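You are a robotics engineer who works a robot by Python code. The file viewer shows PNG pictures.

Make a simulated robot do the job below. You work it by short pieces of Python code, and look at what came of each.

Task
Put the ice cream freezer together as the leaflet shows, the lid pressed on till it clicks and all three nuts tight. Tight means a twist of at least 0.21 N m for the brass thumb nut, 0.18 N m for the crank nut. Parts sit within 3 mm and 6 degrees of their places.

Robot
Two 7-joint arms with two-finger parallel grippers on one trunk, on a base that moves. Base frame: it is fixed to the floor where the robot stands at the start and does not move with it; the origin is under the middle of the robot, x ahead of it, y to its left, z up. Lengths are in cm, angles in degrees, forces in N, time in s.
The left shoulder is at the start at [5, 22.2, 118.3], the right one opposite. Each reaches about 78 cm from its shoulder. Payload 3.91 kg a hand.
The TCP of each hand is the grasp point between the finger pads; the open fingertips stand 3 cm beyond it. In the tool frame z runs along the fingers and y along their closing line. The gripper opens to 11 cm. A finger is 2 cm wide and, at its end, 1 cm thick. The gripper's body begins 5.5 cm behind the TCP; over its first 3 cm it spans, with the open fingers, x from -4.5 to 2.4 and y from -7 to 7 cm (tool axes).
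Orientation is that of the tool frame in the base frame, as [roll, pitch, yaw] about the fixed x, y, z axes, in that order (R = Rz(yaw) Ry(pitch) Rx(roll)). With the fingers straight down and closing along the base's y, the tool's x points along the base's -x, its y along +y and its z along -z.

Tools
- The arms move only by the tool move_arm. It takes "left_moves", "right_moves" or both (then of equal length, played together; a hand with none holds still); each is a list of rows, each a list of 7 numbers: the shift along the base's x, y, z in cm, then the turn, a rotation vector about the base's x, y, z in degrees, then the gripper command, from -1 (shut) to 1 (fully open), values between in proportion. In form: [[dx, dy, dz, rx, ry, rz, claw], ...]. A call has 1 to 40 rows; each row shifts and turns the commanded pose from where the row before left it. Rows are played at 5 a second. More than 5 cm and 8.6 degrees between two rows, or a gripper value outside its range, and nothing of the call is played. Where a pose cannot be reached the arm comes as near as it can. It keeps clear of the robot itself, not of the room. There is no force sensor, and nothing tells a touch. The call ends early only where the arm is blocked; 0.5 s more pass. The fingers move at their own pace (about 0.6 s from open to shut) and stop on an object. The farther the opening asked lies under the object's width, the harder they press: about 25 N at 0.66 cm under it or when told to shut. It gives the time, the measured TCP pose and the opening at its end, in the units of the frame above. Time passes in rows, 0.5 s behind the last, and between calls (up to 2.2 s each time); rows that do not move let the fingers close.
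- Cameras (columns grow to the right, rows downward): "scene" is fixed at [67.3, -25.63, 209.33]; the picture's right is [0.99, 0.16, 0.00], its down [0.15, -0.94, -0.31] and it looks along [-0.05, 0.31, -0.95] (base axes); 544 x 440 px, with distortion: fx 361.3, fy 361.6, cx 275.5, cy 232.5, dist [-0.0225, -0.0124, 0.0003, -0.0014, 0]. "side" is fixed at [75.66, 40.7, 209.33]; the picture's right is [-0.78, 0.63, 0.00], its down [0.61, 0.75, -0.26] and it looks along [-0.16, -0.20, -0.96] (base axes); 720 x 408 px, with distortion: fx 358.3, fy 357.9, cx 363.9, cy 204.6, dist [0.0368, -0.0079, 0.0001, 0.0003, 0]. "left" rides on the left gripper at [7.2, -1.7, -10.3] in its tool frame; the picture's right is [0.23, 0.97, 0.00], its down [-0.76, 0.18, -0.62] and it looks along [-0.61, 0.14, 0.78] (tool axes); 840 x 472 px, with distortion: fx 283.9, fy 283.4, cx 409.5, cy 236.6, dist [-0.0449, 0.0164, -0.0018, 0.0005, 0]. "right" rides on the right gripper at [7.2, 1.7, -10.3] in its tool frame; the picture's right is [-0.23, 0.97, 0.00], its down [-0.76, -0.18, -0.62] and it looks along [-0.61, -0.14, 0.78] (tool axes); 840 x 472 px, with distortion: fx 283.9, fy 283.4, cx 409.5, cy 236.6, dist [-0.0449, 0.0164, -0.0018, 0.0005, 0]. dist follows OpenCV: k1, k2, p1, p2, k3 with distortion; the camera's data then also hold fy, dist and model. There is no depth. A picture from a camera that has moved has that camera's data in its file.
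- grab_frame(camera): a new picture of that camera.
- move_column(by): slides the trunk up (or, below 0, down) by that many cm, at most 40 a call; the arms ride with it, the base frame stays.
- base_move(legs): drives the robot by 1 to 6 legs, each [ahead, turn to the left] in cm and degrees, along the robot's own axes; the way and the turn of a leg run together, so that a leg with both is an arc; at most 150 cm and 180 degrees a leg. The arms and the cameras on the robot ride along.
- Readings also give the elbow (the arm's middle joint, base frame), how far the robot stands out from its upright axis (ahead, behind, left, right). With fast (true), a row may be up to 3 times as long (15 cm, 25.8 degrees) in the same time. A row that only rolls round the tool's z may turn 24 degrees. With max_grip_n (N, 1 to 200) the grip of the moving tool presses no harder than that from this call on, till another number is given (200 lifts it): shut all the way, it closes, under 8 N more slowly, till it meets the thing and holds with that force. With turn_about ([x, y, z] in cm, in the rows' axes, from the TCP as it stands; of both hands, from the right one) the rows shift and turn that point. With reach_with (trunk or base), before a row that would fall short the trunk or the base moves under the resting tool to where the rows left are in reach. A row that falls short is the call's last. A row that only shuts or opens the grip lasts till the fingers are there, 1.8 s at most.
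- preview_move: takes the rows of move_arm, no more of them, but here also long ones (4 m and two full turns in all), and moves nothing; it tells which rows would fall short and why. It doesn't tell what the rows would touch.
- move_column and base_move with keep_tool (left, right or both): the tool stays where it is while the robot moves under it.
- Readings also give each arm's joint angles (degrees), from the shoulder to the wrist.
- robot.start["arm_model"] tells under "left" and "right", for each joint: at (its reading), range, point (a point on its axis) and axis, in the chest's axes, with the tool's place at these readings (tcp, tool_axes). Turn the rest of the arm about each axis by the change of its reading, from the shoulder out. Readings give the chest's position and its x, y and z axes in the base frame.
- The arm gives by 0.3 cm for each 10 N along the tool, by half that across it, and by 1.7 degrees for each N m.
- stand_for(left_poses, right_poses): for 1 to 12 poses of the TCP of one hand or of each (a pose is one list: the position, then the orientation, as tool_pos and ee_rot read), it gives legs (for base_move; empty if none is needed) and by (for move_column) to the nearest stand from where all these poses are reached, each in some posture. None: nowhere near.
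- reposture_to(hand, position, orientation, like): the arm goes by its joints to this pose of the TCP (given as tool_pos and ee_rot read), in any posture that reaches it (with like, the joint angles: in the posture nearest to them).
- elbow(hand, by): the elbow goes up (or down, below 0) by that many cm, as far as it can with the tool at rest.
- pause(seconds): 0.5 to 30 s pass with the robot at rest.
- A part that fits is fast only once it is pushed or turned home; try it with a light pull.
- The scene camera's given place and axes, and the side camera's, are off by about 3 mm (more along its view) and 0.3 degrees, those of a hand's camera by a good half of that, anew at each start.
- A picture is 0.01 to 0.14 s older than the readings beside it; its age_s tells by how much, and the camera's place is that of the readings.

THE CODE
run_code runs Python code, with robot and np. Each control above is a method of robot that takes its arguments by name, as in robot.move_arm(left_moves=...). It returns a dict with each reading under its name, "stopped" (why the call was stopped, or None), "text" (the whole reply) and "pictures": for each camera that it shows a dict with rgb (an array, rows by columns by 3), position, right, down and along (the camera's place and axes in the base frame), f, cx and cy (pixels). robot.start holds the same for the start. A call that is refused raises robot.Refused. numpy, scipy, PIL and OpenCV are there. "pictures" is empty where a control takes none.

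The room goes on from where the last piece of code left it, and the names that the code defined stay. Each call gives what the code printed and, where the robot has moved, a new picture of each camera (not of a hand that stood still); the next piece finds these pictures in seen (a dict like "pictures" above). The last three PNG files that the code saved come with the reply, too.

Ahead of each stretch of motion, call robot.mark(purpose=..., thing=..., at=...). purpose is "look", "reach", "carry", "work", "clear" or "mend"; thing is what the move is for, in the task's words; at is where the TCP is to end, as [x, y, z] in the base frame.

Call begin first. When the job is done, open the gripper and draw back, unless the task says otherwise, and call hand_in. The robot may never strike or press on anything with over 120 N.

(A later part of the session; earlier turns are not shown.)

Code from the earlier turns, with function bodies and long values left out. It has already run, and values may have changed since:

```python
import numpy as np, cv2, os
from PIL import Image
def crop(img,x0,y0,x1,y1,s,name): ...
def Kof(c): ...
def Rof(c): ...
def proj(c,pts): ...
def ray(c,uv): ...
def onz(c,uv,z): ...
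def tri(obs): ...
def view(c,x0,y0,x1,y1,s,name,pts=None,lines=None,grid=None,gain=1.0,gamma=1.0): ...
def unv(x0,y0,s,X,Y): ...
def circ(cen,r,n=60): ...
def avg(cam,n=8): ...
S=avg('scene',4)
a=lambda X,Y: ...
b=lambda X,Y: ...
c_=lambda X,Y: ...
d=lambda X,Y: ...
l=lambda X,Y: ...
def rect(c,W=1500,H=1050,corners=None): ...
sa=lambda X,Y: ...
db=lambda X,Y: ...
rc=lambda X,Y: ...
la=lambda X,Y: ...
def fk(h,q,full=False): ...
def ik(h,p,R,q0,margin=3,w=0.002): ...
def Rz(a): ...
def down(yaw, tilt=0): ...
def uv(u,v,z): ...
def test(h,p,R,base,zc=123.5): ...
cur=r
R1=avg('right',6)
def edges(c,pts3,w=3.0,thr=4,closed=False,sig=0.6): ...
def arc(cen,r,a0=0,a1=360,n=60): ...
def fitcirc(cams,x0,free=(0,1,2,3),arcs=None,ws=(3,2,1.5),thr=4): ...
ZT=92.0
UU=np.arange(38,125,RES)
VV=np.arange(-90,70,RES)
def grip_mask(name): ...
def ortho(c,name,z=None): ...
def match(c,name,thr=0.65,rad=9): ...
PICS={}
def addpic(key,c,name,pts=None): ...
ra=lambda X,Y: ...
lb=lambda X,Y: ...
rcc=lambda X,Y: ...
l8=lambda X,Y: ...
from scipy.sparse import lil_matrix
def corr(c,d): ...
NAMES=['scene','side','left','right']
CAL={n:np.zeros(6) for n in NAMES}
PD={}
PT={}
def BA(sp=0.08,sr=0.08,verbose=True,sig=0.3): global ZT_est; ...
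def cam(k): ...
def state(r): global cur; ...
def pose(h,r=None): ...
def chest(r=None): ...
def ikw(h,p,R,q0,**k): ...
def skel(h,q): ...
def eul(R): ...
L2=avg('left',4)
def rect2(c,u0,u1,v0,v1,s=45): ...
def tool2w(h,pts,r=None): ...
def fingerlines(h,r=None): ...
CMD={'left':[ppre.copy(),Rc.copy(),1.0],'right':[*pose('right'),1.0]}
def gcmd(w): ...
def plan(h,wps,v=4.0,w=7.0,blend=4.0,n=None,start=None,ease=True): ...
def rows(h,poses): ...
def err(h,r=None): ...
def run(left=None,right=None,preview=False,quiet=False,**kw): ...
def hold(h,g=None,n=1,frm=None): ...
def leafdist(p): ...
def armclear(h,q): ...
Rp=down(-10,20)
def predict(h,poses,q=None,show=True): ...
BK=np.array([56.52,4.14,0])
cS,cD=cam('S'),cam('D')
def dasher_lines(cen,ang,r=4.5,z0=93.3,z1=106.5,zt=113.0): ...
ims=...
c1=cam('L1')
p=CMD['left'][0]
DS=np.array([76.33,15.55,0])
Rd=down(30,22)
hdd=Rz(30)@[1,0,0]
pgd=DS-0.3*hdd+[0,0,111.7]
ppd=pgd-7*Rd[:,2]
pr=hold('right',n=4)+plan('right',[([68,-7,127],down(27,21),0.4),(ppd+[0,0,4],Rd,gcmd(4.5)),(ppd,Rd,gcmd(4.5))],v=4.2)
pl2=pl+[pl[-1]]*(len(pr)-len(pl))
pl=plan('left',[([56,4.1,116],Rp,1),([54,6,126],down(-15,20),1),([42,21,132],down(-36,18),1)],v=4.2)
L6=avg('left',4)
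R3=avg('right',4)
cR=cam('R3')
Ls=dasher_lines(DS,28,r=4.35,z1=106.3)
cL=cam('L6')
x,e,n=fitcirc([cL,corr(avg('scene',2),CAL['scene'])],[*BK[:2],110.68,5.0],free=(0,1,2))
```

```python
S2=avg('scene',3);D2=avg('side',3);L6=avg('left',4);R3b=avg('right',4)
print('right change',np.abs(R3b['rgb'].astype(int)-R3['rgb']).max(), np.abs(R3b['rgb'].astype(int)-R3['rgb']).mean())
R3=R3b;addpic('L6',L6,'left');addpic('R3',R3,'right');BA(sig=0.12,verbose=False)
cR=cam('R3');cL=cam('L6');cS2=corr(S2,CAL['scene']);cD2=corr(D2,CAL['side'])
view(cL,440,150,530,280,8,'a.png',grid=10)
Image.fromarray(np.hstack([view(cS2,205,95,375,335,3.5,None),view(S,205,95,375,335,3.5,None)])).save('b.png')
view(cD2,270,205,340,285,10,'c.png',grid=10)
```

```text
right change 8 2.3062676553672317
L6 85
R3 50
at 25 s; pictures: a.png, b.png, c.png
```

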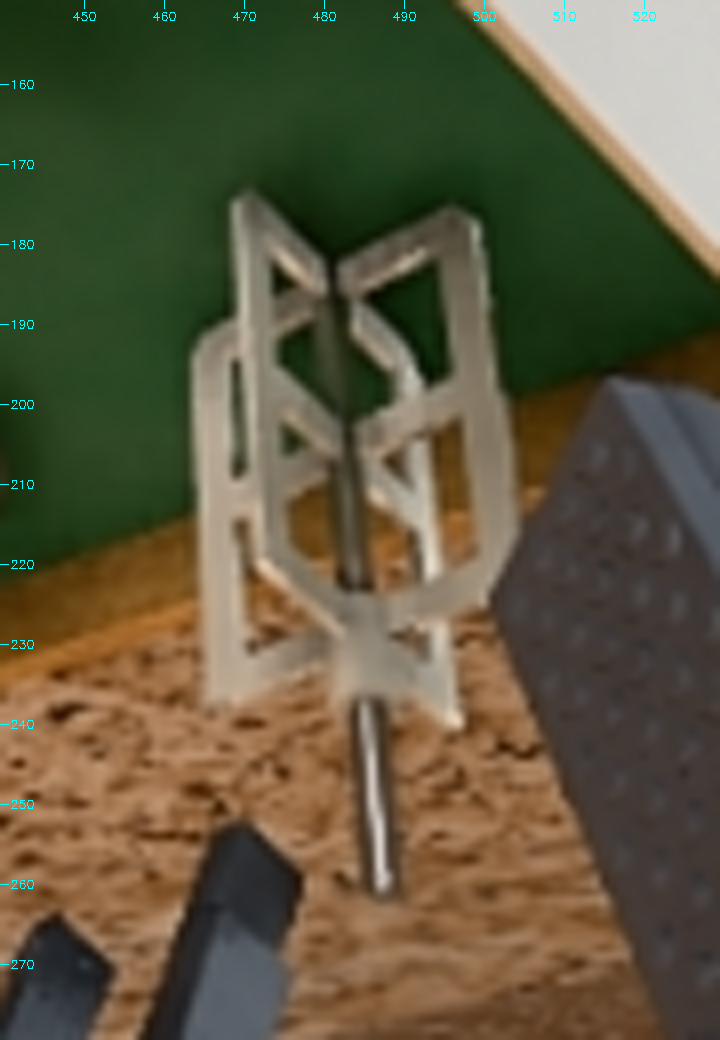

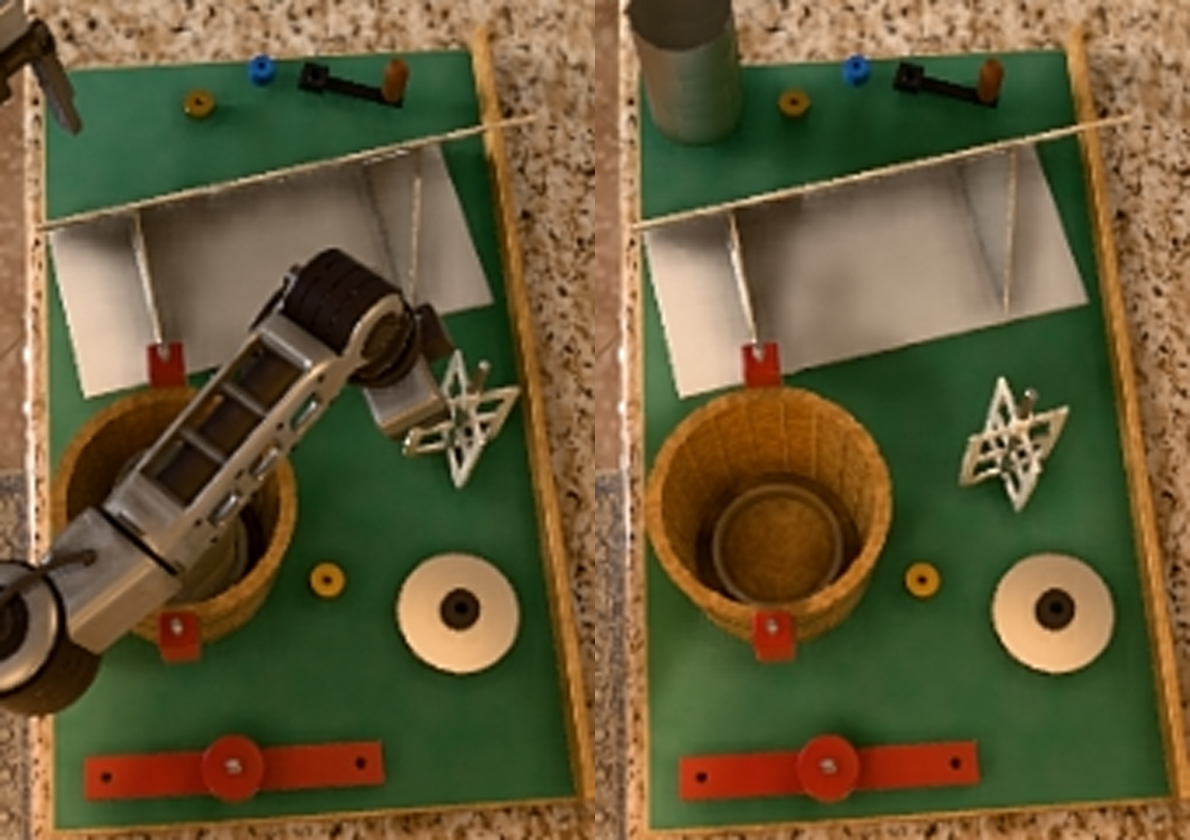

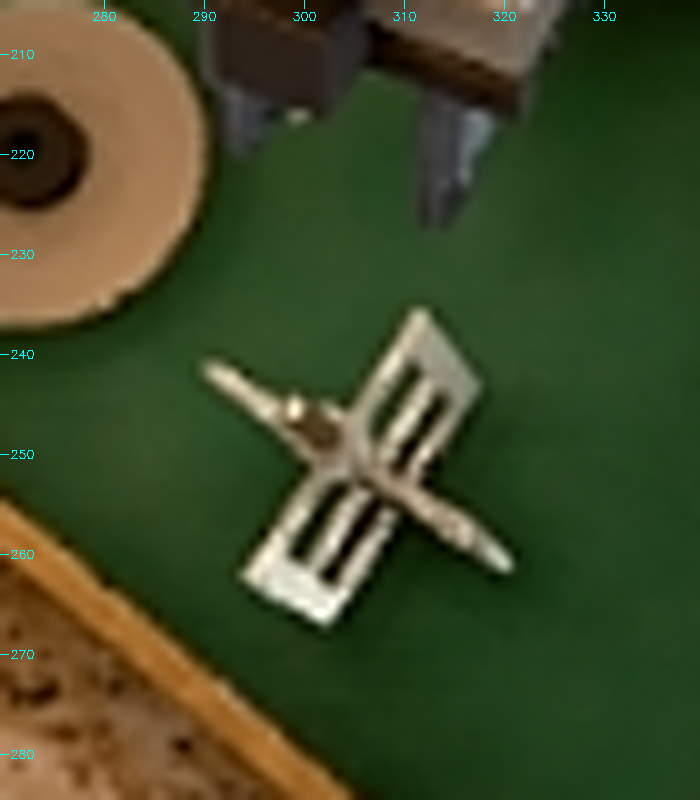

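```python
r4=lambda X,Y:unv(300,0,4,X,Y); l6=lambda X,Y:unv(440,150,8,X,Y); s2=lambda X,Y:unv(205,95,3.5,X,Y); d2=lambda X,Y:unv(270,205,10,X,Y)
top=tri([(cR,r4(552,843)),(cL,l6(382,885)),(cS2,s2(483,367)),(cD2,d2(296,412))]);print(top)
cn={'near':[(cR,r4(511,404)),(cL,l6(264,563)),(cD2,d2(420,312))],'right':[(cR,r4(305,607)),(cL,l6(212,703)),(cD2,d2(206,367))],'left':[(cR,r4(715,572)),(cS2,s2(458,351))],'far':[(cL,l6(456,727)),(cS2,s2(518,389)),(cD2,d2(243,574))]}
C4={}
for k,v in cn.items():
    p,e=tri(v);C4[k]=p;print(k,p,e)
print(tri([(cR,r4(521,643)),(cL,l6(366,703))]))
cen=np.mean(list(C4.values()),0);print(cen)
for k,p in C4.items(): print(k,np.hypot(*(p-cen)[:2]),np.degrees(np.arctan2(*(p-cen)[1::-1])))
```

```text
(array([ 80.  ,  18.65, 112.96]), [array([-0.7, -1.3]), array([0. , 0.2]), array([ 0. , -0.4]), array([-0.1, -0. ])])
near [ 75.77  17.1  106.23] [array([0.4, 0.1]), array([-0.6,  0.1]), array([0.1, 0.2])]
right [ 81.58  14.44 106.05] [array([ 0.3, -1.2]), array([-0.2,  0.5]), array([0. , 0.2])]
left [ 78.54  22.93 106.13] [array([-0.9, -0.2]), array([-0. , -0.3])]
far [ 84.17  20.09 106.18] [array([-0.9,  0.2]), array([ 0.1, -0.1]), array([0.4, 0.4])]
(array([ 79.95,  18.68, 107.87]), [array([-0.1, -0.5]), array([0.1, 0.2])])
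[ 80.02  18.64 106.15]
near 4.515645440428103 -160.10440675152594
right 4.480231810286272 -69.56245124682411
left 4.536108276840415 108.96173862957839
far 4.399687696394107 19.173148184553785
at 25 s; pictures: none, as the robot has not moved
```

```python
ims=[view(R1,285,180,335,240,10,None,grid=10,gamma=0.7),view(R1,505,130,555,190,10,None,grid=10,gamma=0.7),view(R3,340,165,390,225,10,None,grid=10,gamma=0.7)]
Image.fromarray(np.hstack(ims)).save('a.png')
ims=[view(L2,270,135,320,195,10,None,grid=10,gamma=0.7),view(L2,490,185,540,245,10,None,grid=10,gamma=0.7),view(R3,440,145,490,205,10,None,grid=10,gamma=0.7)]
Image.fromarray(np.hstack(ims)).save('b.png')
```

```text
at 25 s; pictures: a.png, b.png
```

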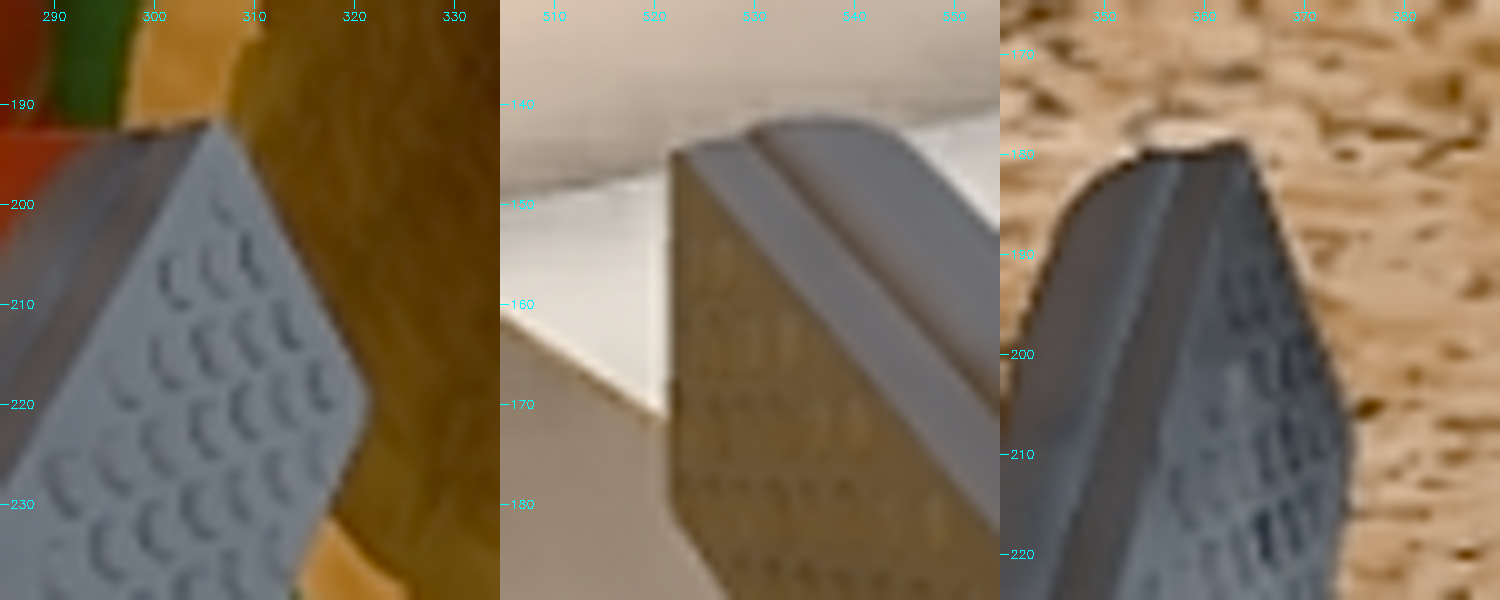

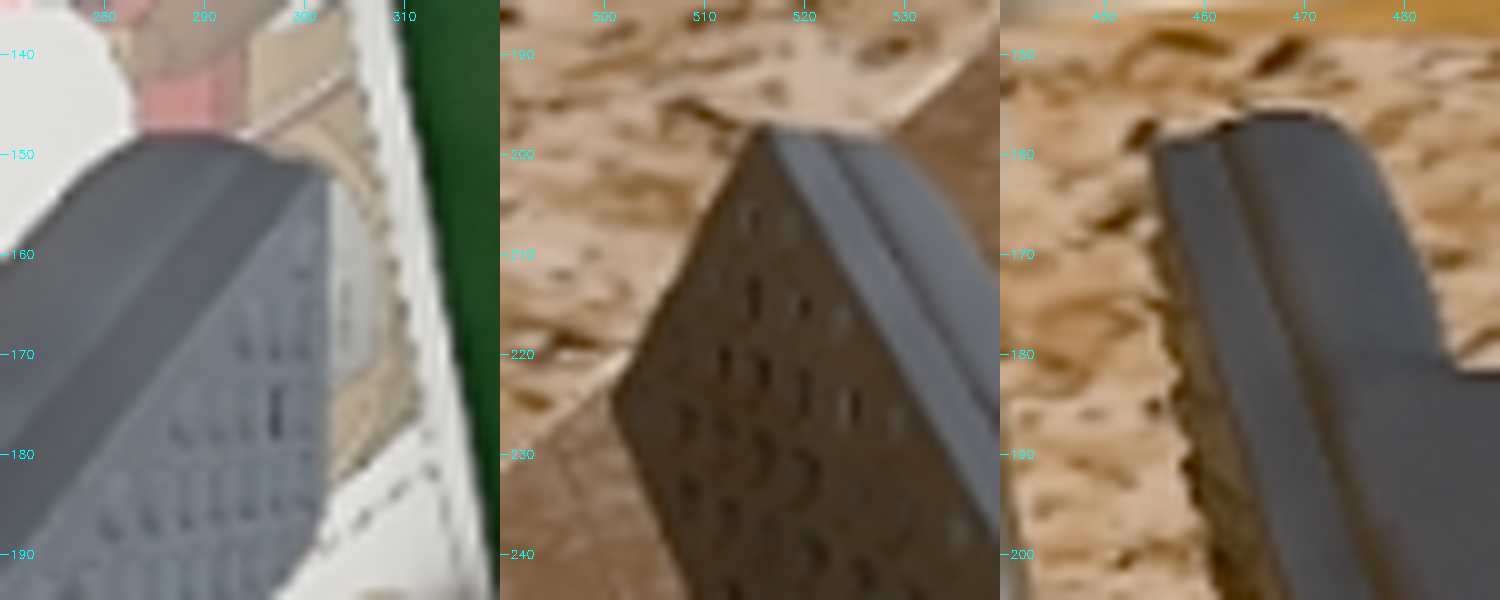

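```python
def intool(c,h,r=None):
    p,R=pose(h,r);o=dict(c);o['position']=R.T@(c['position']-p)
    o['right'],o['down'],o['along']=Rof(c)@R;return o
NOM={'left':intool(L6,'left'),'right':intool(R3,'right')}
for h in NOM: print(h,[np.round(NOM[h][k],4).tolist() for k in('position','right','down','along')])
FOBS=[('right',11.04,1,-1,(306.2,191.5)),('right',11.04,-1,-1,(321.5,219.3)),('right',11.04,1,1,(521.6,144.7)),('right',11.04,-1,1,(521.6,180.0)),
('right',4.5,1,-1,(364.0,178.6)),('right',4.5,-1,-1,(374.8,208)),('right',4.5,1,1,(454.6,159.0)),
('left',11.01,1,-1,(302.2,151.6)),('left',11.01,-1,-1,(302.2,186.0)),('left',11.01,1,1,(516.0,196.9)),('left',11.01,-1,1,(500.4,224.5))]
FG=np.array([1.0,0.1,2.9])
def fres(cal,fg): return np.concatenate([proj(corr(NOM[h],cal[h]),[sx*fg[0],sy*(w/2+fg[1]),fg[2]])[0]-np.array(o) for h,w,sx,sy,o in FOBS])
from scipy.optimize._numdiff import approx_derivative,group_columns
from scipy.sparse.linalg import spsolve
import scipy.sparse as sps
def BA(sp=0.06,sr=0.06,verbose=False,sig=0.12):
    global ZT_est,FG
    keys=list(PICS);cnt={}
    for k in keys:
        for p in PICS[k]['obs']: cnt[p]=cnt.get(p,0)+1
    ids=[p for p in cnt if cnt[p]>=2];ix={p:i for i,p in enumerate(ids)}
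    X0=[]
    for p in ids:
        if p in PT: X0.append(PT[p])
        elif isinstance(p,tuple): X0.append(uv(UU[p[2]],VV[p[1]],ZT))
        else: X0.append(tri([(PICS[k]['c'],PICS[k]['obs'][p]) for k in keys if p in PICS[k]['obs']])[0])
    isg=np.array([isinstance(p,tuple) for p in ids]);nk=len(keys);o1=24;o2=24+6*nk;o3=o2+4
    x0=np.r_[np.concatenate([CAL[n] for n in NAMES]),np.concatenate([PD.get(k,np.zeros(6)) for k in keys]),ZT,FG,np.ravel(X0)]
    OB=[(np.array([ix[p] for p in PICS[k]['obs'] if p in ix],int),np.array([v for p,v in PICS[k]['obs'].items() if p in ix]).reshape(-1,2)) for k in keys]
    pri=np.r_[[.3,.3,.45,.3,.3,.3]*2,[.17]*12,np.concatenate([[sp]*3+[sr]*3 if PICS[k]['name'] in('left','right') else [1e-3]*6 for k in keys])]
    def f(x):
        X=x[o3:].reshape(-1,3);res=[]
        for j,k in enumerate(keys):
            ni=NAMES.index(PICS[k]['name']);c=corr(PICS[k]['c'],x[6*ni:6*ni+6]+x[o1+6*j:o1+6*j+6])
            I,ob=OB[j]
            if len(I)==0: continue
            e=(proj(c,X[I])-ob)/np.where(isg[I],sig,0.5)[:,None]; nn=np.linalg.norm(e,axis=1,keepdims=True)+1e-9
            res.append((e*np.sqrt(4*np.log1p(nn**2/4))/nn).ravel())
        return np.concatenate(res+[x[:o2]/pri,(X[isg,2]-x[o2])/0.005,fres({'left':x[12:18],'right':x[18:24]},x[o2+1:o2+4])/0.5])
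    m=len(f(x0));J=lil_matrix((m,len(x0)),dtype=int);r0=0
    for j,k in enumerate(keys):
        ni=NAMES.index(PICS[k]['name'])
        for i in OB[j][0]:
            J[r0:r0+2,6*ni:6*ni+6]=1;J[r0:r0+2,o1+6*j:o1+6*j+6]=1;J[r0:r0+2,o3+3*i:o3+3*i+3]=1;r0+=2
    for i in range(o2): J[r0,i]=1;r0+=1
    for i in np.where(isg)[0]: J[r0,o2]=1;J[r0,o3+3*i+2]=1;r0+=1
    J[r0:,12:24]=1;J[r0:,o2+1:o2+4]=1
    J=J.tocsr();gr=group_columns(J);x=x0.copy();lam=1e-4;fx=f(x)
    for it in range(25):
        Jn=approx_derivative(f,x,method='2-point',abs_step=1e-5,sparsity=(J,gr));A=(Jn.T@Jn).tocsc()
        for t in range(8):
            dx=spsolve(A+lam*sps.identity(len(x),format='csc'),-Jn.T@fx);fn=f(x+dx)
            if fn@fn<fx@fx: break
            lam=lam*10+1
        gain=fx@fx-fn@fn
        if gain>0: x=x+dx;fx=fn;lam/=10
        if gain<0.01: break
    for i,n in enumerate(NAMES): CAL[n]=x[6*i:6*i+6]
    for j,k in enumerate(keys): PD[k]=x[o1+6*j:o1+6*j+6]
    X=x[o3:].reshape(-1,3);FG=x[o2+1:o2+4]
    for p in ids: PT[p]=X[ix[p]]
    ZT_est=x[o2]
    if verbose:
        print('ZT',ZT_est,'cost',fx@fx,m-len(x),'FG',FG,fres(CAL,FG).round(1))
        for n in NAMES: print(n,CAL[n])
        for j,k in enumerate(keys):
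            I,ob=OB[j]
            if len(I)==0: continue
            e=np.linalg.norm(proj(cam(k),X[I])-ob,axis=1);print(k,PD[k],len(I),'med',np.median(e).round(2),[(ids[i],round(float(v),1)) for i,v in zip(I,e) if v>1.0 and not isg[i]])
        for p in ids:
            if not isinstance(p,tuple): print(p,PT[p])
l4=lambda X,Y:unv(240,0,3.4,X,Y); r2=lambda X,Y:unv(370,0,6,X,Y); r2b=lambda X,Y:unv(480,0,3.6,X,Y); l6b=lambda X,Y:unv(300,80,4.5,X,Y)
PICS['L4']['obs'].update({'studL top':l4(1245,208),'studR top':l4(130,351),'frameHoleFar':l4(277,396)})
PICS['R2']['obs'].update({'frameHoleFar':r2(272,818),'frameStudTop':r2(307,568),'lid hole':r2(649,1081)})
PICS['L6']['obs'].update({'studL top':l6b(522,448),'lid hole':l6b(527,608)})
for k in('S','D'):
    for p in ('studL top','studR top'): PICS[k]['obs'].pop(p,None) if k=='S' and p=='studL top' else None
BA(verbose=True)
cR=cam('R3');cL=cam('L6');cS2=corr(S2,CAL['scene']);cD2=corr(D2,CAL['side'])
print(tri([(cR,r4(552,843)),(cL,l6(382,885)),(cS2,s2(483,367)),(cD2,d2(296,412))]),tri([(cR,r4(521,643)),(cL,l6(366,703))]))
DS=np.array([79.97,18.67,0]);Rd=down(31,38);hdd=Rz(31)@[1,0,0];pgd=DS-0.43*hdd+[0,0,111.5]
pr=plan('right',[(pgd-4*Rd[:,2],Rd,None),(pgd,Rd,gcmd(3.5))],v=2.2,w=5,blend=2)
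predict('right',pr);run(right=pr,preview=True)
```

```text
left [[7.0423, -1.6687, -10.371], [0.2275, 0.9738, 0.0017], [-0.7618, 0.1791, -0.6226], [-0.6066, 0.1403, 0.7826]]
right [[7.1858, 1.8208, -10.3207], [-0.2286, 0.9735, -0.0019], [-0.7618, -0.1801, -0.6223], [-0.6062, -0.1408, 0.7828]]
ZT 91.88728665769749 cost 297.9194545598096 1391 FG [0.96 0.11 2.97] [ 0.3 -0.  -0.3  0.4 -0.1 -0.1 -0.3 -0.6 -0.   0.1  0.3  0.7 -0.3 -0.  -0.  -0.4 -0.  -0.6 -0.3  0.2  0.5  0.4]
scene [ 0.29  0.05  0.55  0.08 -0.03  0.08]
side [ 0.2   0.08 -0.15 -0.11  0.02 -0.03]
left [ 0.05 -0.22 -0.06  0.04 -0.14 -0.04]
right [-0.27  0.19  0.04 -0.2  -0.1  -0.06]
S [ 0.  0.  0.  0. -0.  0.] 275 med 0.03 [('leaf top near', 1.1)]
D [ 0.  0. -0. -0.  0. -0.] 237 med 0.03 []
L0 [-0.05  0.03  0.02  0.02  0.02 -0.04] 34 med 0.04 []
R0 [ 0.05 -0.01  0.05 -0.   -0.01  0.02] 8 med 0.08 [('easel', 1.0)]
L1 [ 0.11  0.04 -0.06 -0.    0.01  0.01] 40 med 0.04 []
R1 [ 0.07 -0.05 -0.    0.08  0.   -0.01] 54 med 0.03 []
L2 [-0.02 -0.05 -0.03  0.    0.02 -0.04] 30 med 0.04 []
L4 [-0.05  0.12  0.08 -0.07 -0.03 -0.04] 56 med 0.04 []
R2 [ 0.   -0.01 -0.07 -0.06  0.06  0.05] 100 med 0.04 []
L6 [-0.02 -0.03  0.06  0.02 -0.04  0.06] 87 med 0.04 []
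R3 [-0.01 -0.02 -0.02 -0.   -0.03 -0.02] 50 med 0.03 []
frameHoleNear [ 53.45 -17.53  94.09]
frameHoleFar [ 75.56 -12.77  94.09]
frameStudTop [ 64.58 -15.1   99.57]
studR top [ 59.14  -7.11 115.29]
nut1 [70.25  3.26 94.4 ]
lid hole [82.66  2.17 95.88]
dasher top [ 76.39  15.45 112.92]
nut2 [49.71 52.44 94.54]
blue [55.58 57.7  94.91]
crank hole [61.19 57.75 94.3 ]
leaf top near [ 42.68  21.83 119.53]
leaf top far [ 81.27  38.57 119.08]
easel [44.28 18.05 93.32]
studL top [ 54.    15.07 115.63]
leafBR [36.68 35.65 93.74]
(array([ 80.08,  18.56, 112.84]), [array([-0.7, -1.4]), array([0. , 0.3]), array([ 0. , -0.4]), array([-0.2, -0. ])]) (array([ 80.03,  18.6 , 107.74]), [array([-0.1, -0.5]), array([0.1, 0.2])])
[ 74.3  14.5 117.7] [ 106.   22.  -96.   56.  -89.   77. -151.] 0.0 [ 51. -13. 131.] [36.6, 25.6, 19.4]
[ 75.2  15.3 116.8] [ 104.   23.  -97.   57.  -92.   71. -149.] 0.0 [ 51. -13. 130.] [36.6, 24.6, 19.1]
[ 76.2  16.1 115.9] [ 103.   23.  -97.   58.  -95.   66. -148.] 0.0 [ 51. -13. 129.] [36.5, 23.5, 18.8]
[ 77.2  16.9 114.9] [ 101.   23.  -98.   59.  -98.   61. -146.] 0.0 [ 52. -13. 129.] [36.3, 22.5, 18.6]
[ 78.1  17.6 113.7] [ 100.   21.  -98.   56. -100.   58. -146.] 0.0 [ 52. -12. 128.] [35.6, 21.7, 18.5]
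[ 79.1  18.2 112.2] [  98.   19.  -98.   51.  -99.   56. -149.] 0.0 [ 52. -11. 127.] [34.4, 20.9, 18.5]
[ 79.6  18.4 111.5] [  97.   18.  -98.   48.  -99.   55. -150.] 0.0 [ 52. -10. 126.] [33.7, 20.6, 18.5]
preview 7 rows: every row is in reach
at 25 s; pictures: scene, side
```

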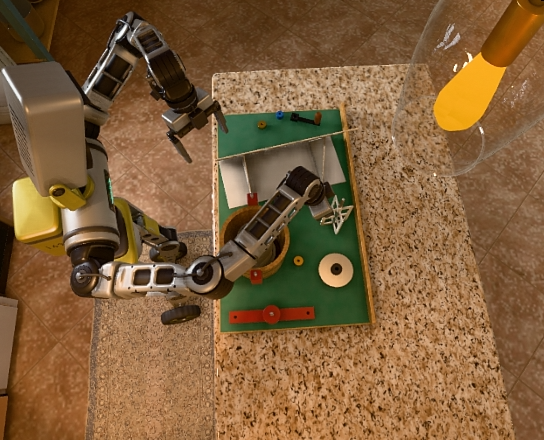

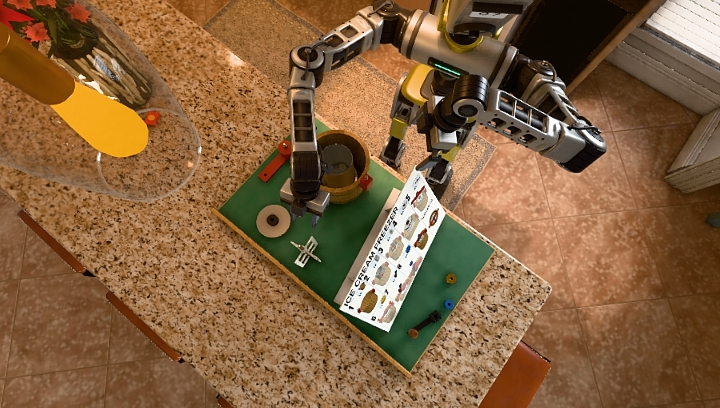

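```python
g=robot.grab_frame(camera='right');print(g['text']);print(g['pictures']['right']['position'],cur['right_tool_pos'])
for h,sg in(('left',-1),('right',1)):
    NOM[h]['position']=np.array([7.2,1.7*sg,-10.3]);NOM[h]['right']=np.array([-0.2275*sg,0.9738,0]);NOM[h]['down']=np.array([-0.7618,-0.1780*sg,-0.6229]);NOM[h]['along']=np.array([-0.6066,-0.1417*sg,0.7823])
BA();print(CAL,FG,ZT_est)
cR=cam('R3');cL=cam('L6');cS2=corr(S2,CAL['scene']);cD2=corr(D2,CAL['side'])
t1=tri([(cR,r4(552,843)),(cL,l6(382,885)),(cS2,s2(483,367)),(cD2,d2(296,412))])[0];t2=tri([(cR,r4(521,643)),(cL,l6(366,703))])[0];print(t1,t2)
DS=np.r_[(t1[:2]+t2[:2])/2,0];pgd=DS-0.43*hdd+[0,0,111.45]
robot.mark(purpose='reach',thing='dasher',at=pgd.tolist())
r=run(right=plan('right',[(pgd-4*Rd[:,2],Rd,None),(pgd,Rd,gcmd(3.0))],v=2.2,w=5,blend=2))
R4=avg('right',2);cR=corr(R4,CAL['right'])
view(cR,330,60,530,270,4.5,'a.png',lines=[proj(cR,x) for x in dasher_lines(DS,19.7,r=4.45,z1=106.1,zt=112.9)+fingerlines('right')],grid=10)
```

```text
taken
[ 63.94  10.45 125.06] [73.99, 14.13, 118.21]
{'scene': array([ 0.21, -0.04,  0.65,  0.09, -0.02,  0.13]), 'side': array([ 0.2 ,  0.04, -0.08, -0.11,  0.04,  0.02]), 'left': array([ 0.03, -0.05, -0.08,  0.05, -0.18, -0.01]), 'right': array([-0.13,  0.2 , -0.04, -0.2 , -0.13, -0.02])} [0.96 0.12 2.96] 92.09085082277336
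[ 80.    18.57 113.  ] [ 79.93  18.6  107.93]
t27.2 right n7 pos [79.63, 18.54, 111.52] rot [180.0, 37.7, -149.1] w 3.01 err [0.04 0.18 0.07] [-0.15  0.26 -0.1 ] q [96.6, 17.4, -98.0, 48.2, -99.1, 55.7, -150.1] elb [51.56, -9.73, 125.91] chest z 123.3
at 27 s; pictures: scene, right, side, a.png
```

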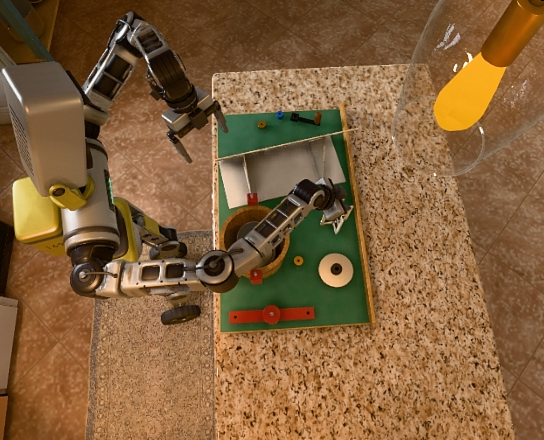

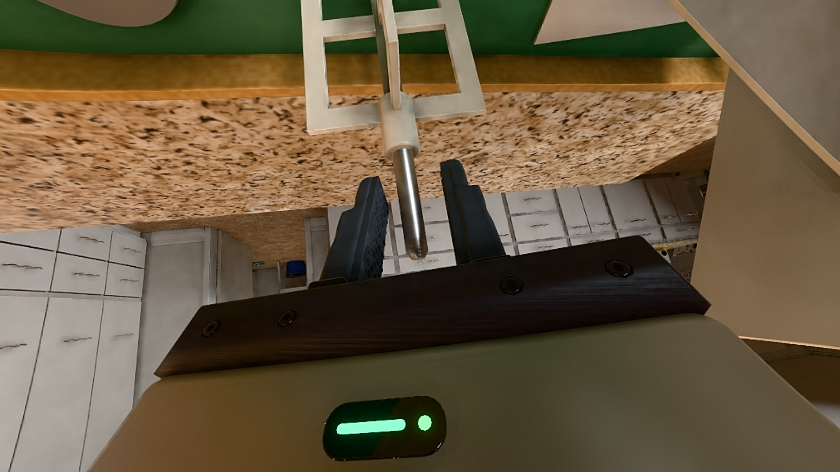

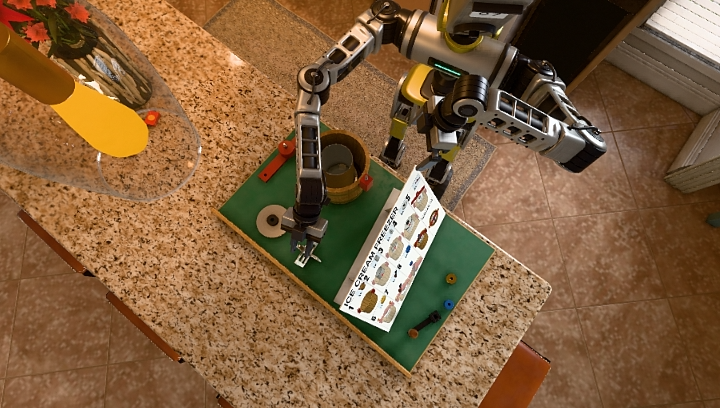

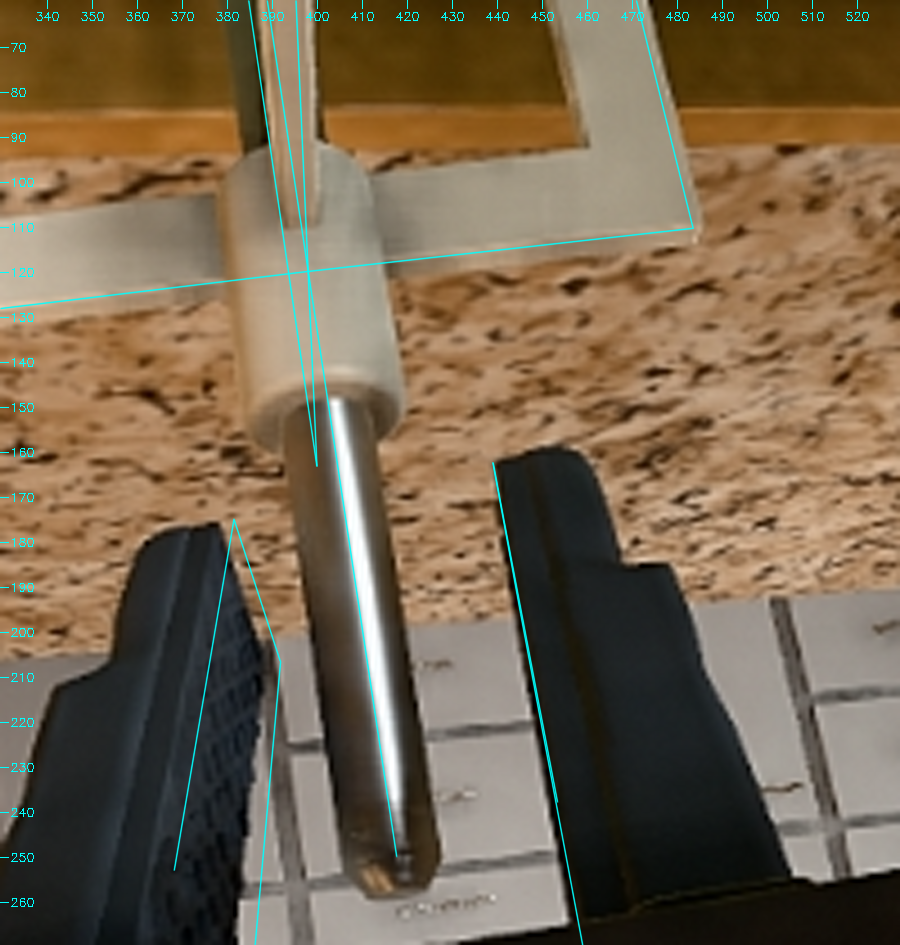

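```python
pg2=pgd-0.18*Rd[:,1]
r=run(right=[(pg2,Rd,gcmd(2.0)),(pg2,Rd,-1)])
R5=avg('right',2);cR=corr(R5,CAL['right'])
view(cR,290,0,530,270,4,'a.png',lines=[proj(cR,x) for x in dasher_lines(DS,19.7,r=4.45,z1=106.1,zt=112.9)],grid=10)
cS2=corr(S2,CAL['scene'])
xc,e,n=fitcirc([cam('L6')],[*BK[:2],110.68,5.0],free=(0,1));print(xc,e,n)
xb,e,n=fitcirc([cam('R1'),cam('S'),cam('D'),cam('L6')],[*BK[:2],110.27,8.8]);print(xb,e,n)
Rq=down(23.9,38);hq=Rz(23.9)@[1,0,0]
ph=BK-0.43*hq+[0,0,130.6]
pr=plan('right',[(pg2+[0,0,3],Rd,-1),(pg2-2*hdd+[0,0,11],Rd,-1),(pg2-9.5*hdd+[0,0,20.5],down(29,38),-1),(ph+[2,1,1.2],Rq,-1),(ph,Rq,-1)],v=3.8,blend=3)
predict('right',pr);run(right=pr,preview=True)
```

```text
t27.9 right n2 pos [79.63, 18.26, 111.62] rot [179.7, 38.0, -149.2] w 0.97 err [-0.06  0.05  0.17] [ 0.2   0.12 -0.02] q [96.5, 17.7, -97.9, 48.3, -99.0, 55.5, -150.3] elb [51.55, -10.32, 126.21] chest z 123.3
[ 56.57   3.9  110.68   5.  ] 0.15618432604186583 58
[ 56.5    4.08 110.3    8.78] 0.14268218780239367 227
[ 79.6  18.2 113.3] [  98.   18.  -97.   48.  -98.   57. -151.] 0.0 [ 51. -10. 127.] [34.0, 21.5, 18.6]
[ 79.1  17.9 117.1] [ 102.   18.  -96.   49.  -97.   61. -152.] 0.0 [ 51. -11. 129.] [34.6, 23.3, 18.3]
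[ 78.3  17.4 120.7] [ 105.   19.  -95.   50.  -96.   65. -152.] 0.0 [ 51. -11. 131.] [35.4, 25.6, 18.3]
[ 76.9  16.5 124. ] [ 109.   21.  -95.   54.  -95.   69. -150.] 0.0 [ 51. -12. 132.] [36.7, 27.9, 19.1]
[ 74.9  15.3 127. ] [ 113.   24.  -94.   60.  -94.   72. -147.] 0.0 [ 50. -14. 134.] [38.2, 30.2, 20.3]
[ 72.9  14.1 130. ] [ 117.   26.  -93.   64.  -93.   76. -145.] 0.0 [ 50. -16. 136.] [39.3, 32.5, 21.8]
[ 70.4  12.6 131.7] [ 120.   30.  -93.   71.  -93.   80. -141.] 0.0 [ 49. -18. 137.] [40.5, 34.1, 23.1]
[ 67.2  10.6 131.9] [ 122.   35.  -93.   82.  -93.   82. -134.] 0.0 [ 49. -21. 137.] [41.7, 34.3, 23.6]
[ 64.    8.6 131.9] [ 125.   39.  -92.   92.  -92.   85. -128.] 0.0 [ 48. -23. 137.] [42.4, 34.5, 24.0]
[ 60.8   6.6 131.8] [ 127.   43.  -92.  101.  -91.   88. -123.] 0.0 [ 47. -25. 137.] [42.8, 34.6, 24.5]
[ 57.6   4.8 131.3] [ 129.   47.  -91.  109.  -90.   90. -117.] 0.0 [ 46. -27. 137.] [42.9, 34.7, 24.6]
[ 56.1   4.  130.6] [ 130.   49.  -90.  114.  -89.   91. -115.] 0.0 [ 46. -28. 137.] [42.9, 34.5, 24.4]
preview 12 rows: every row is in reach
at 28 s; pictures: scene, right, side, a.png
```

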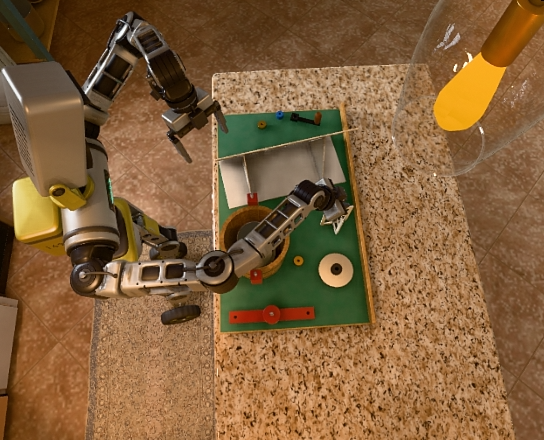

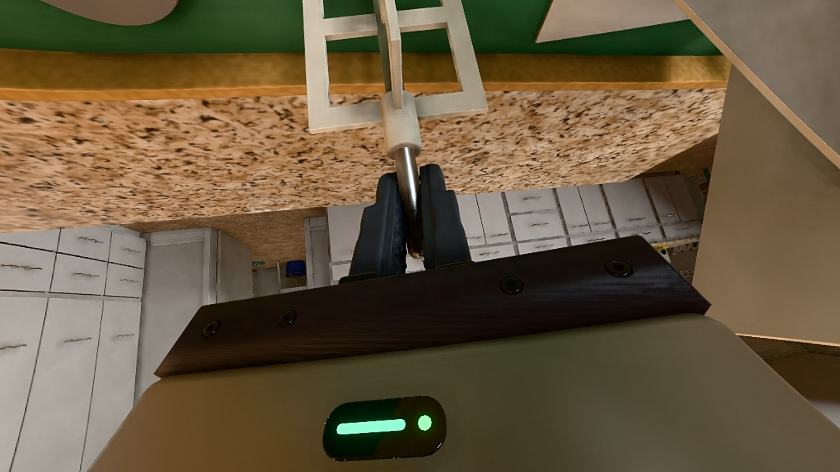

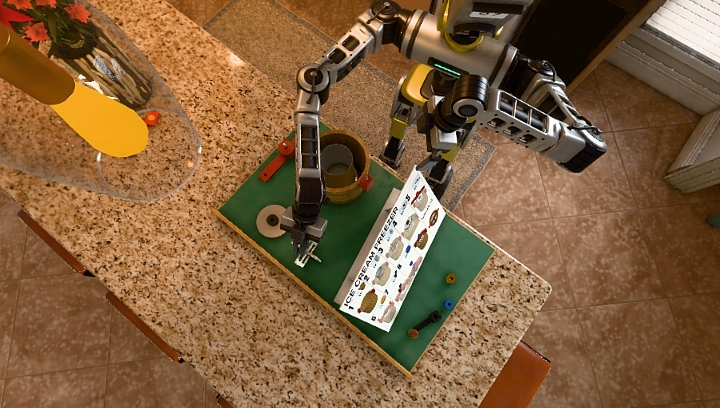

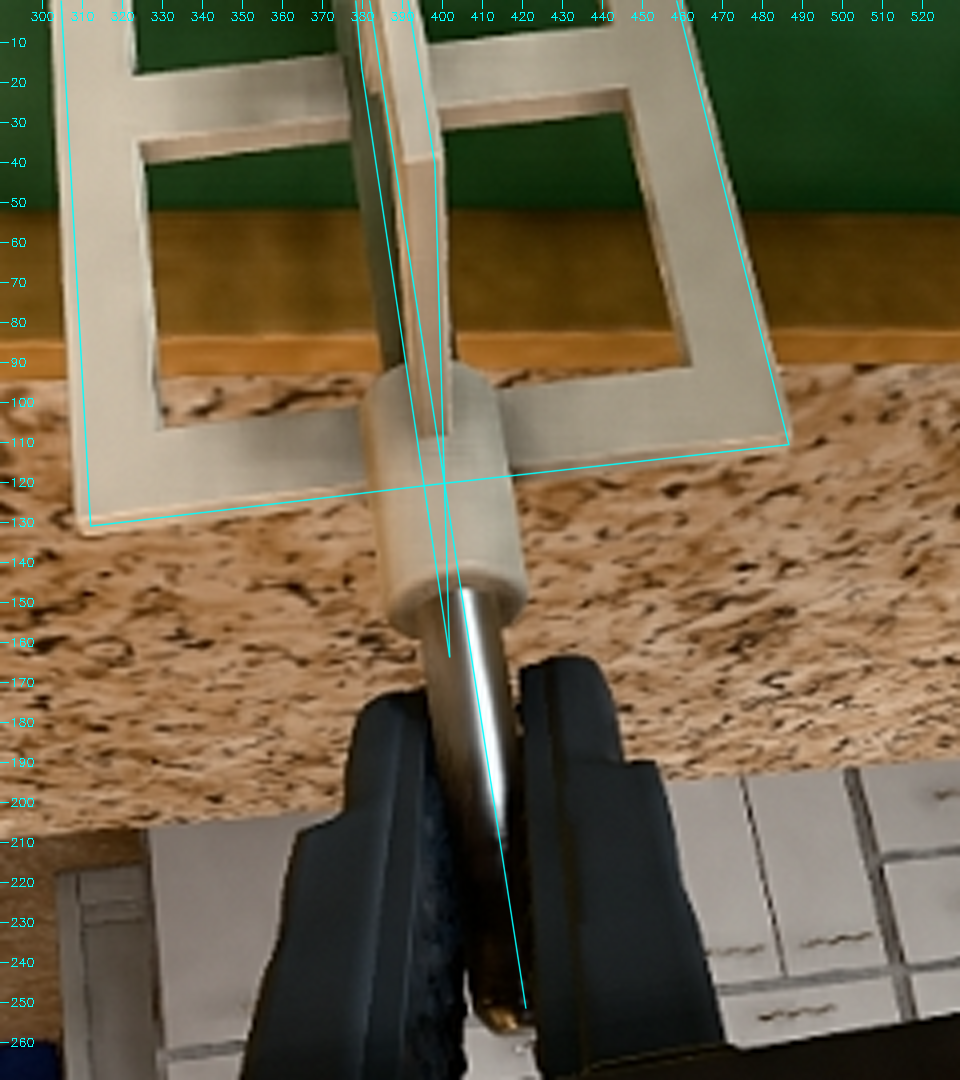

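```python
robot.mark(purpose='carry',thing='dasher',at=(ph+[0,0,-17.5]).tolist())
r=run(right=pr)
R6=avg('right',3);L7=avg('left',4);S3=avg('scene',3);D3=avg('side',3)
cR=corr(R6,CAL['right']);cL=corr(L7,CAL['left']+PD['L6']);cS3=corr(S3,CAL['scene']);cD3=corr(D3,CAL['side'])
pR,RR_=pose('right');dc=pR+0.38*hq;dz=pR[2]-111.58
Ls=dasher_lines(dc,12.6,r=4.5,z0=93.35+dz,z1=106.2+dz,zt=113+dz);print(dc,dz)
view(cL,290,120,440,290,7,'a.png',lines=[proj(cL,x) for x in Ls],grid=10)
view(cR,290,0,530,270,4,'b.png',lines=[proj(cR,x) for x in Ls],grid=10)
Image.fromarray(np.hstack([view(cS3,215,185,295,285,8,None,lines=[proj(cS3,x) for x in Ls],grid=10),view(cD3,295,105,375,205,8,None,lines=[proj(cD3,x) for x in Ls],grid=10)])).save('c.png')
```

```text
t30.8 right n12 pos [56.15, 4.03, 130.5] rot [179.9, 38.1, -155.9] w 0.97 err [ 0.02  0.06 -0.1 ] [ 0.11 -0.06  0.26] q [130.5, 49.1, -91.6, 114.1, -88.7, 90.0, -114.4] elb [45.86, -28.59, 136.85] chest z 123.22
[ 56.5    4.18 130.5 ] 18.92
at 31 s; pictures: scene, right, side, a.png, b.png, c.png
```

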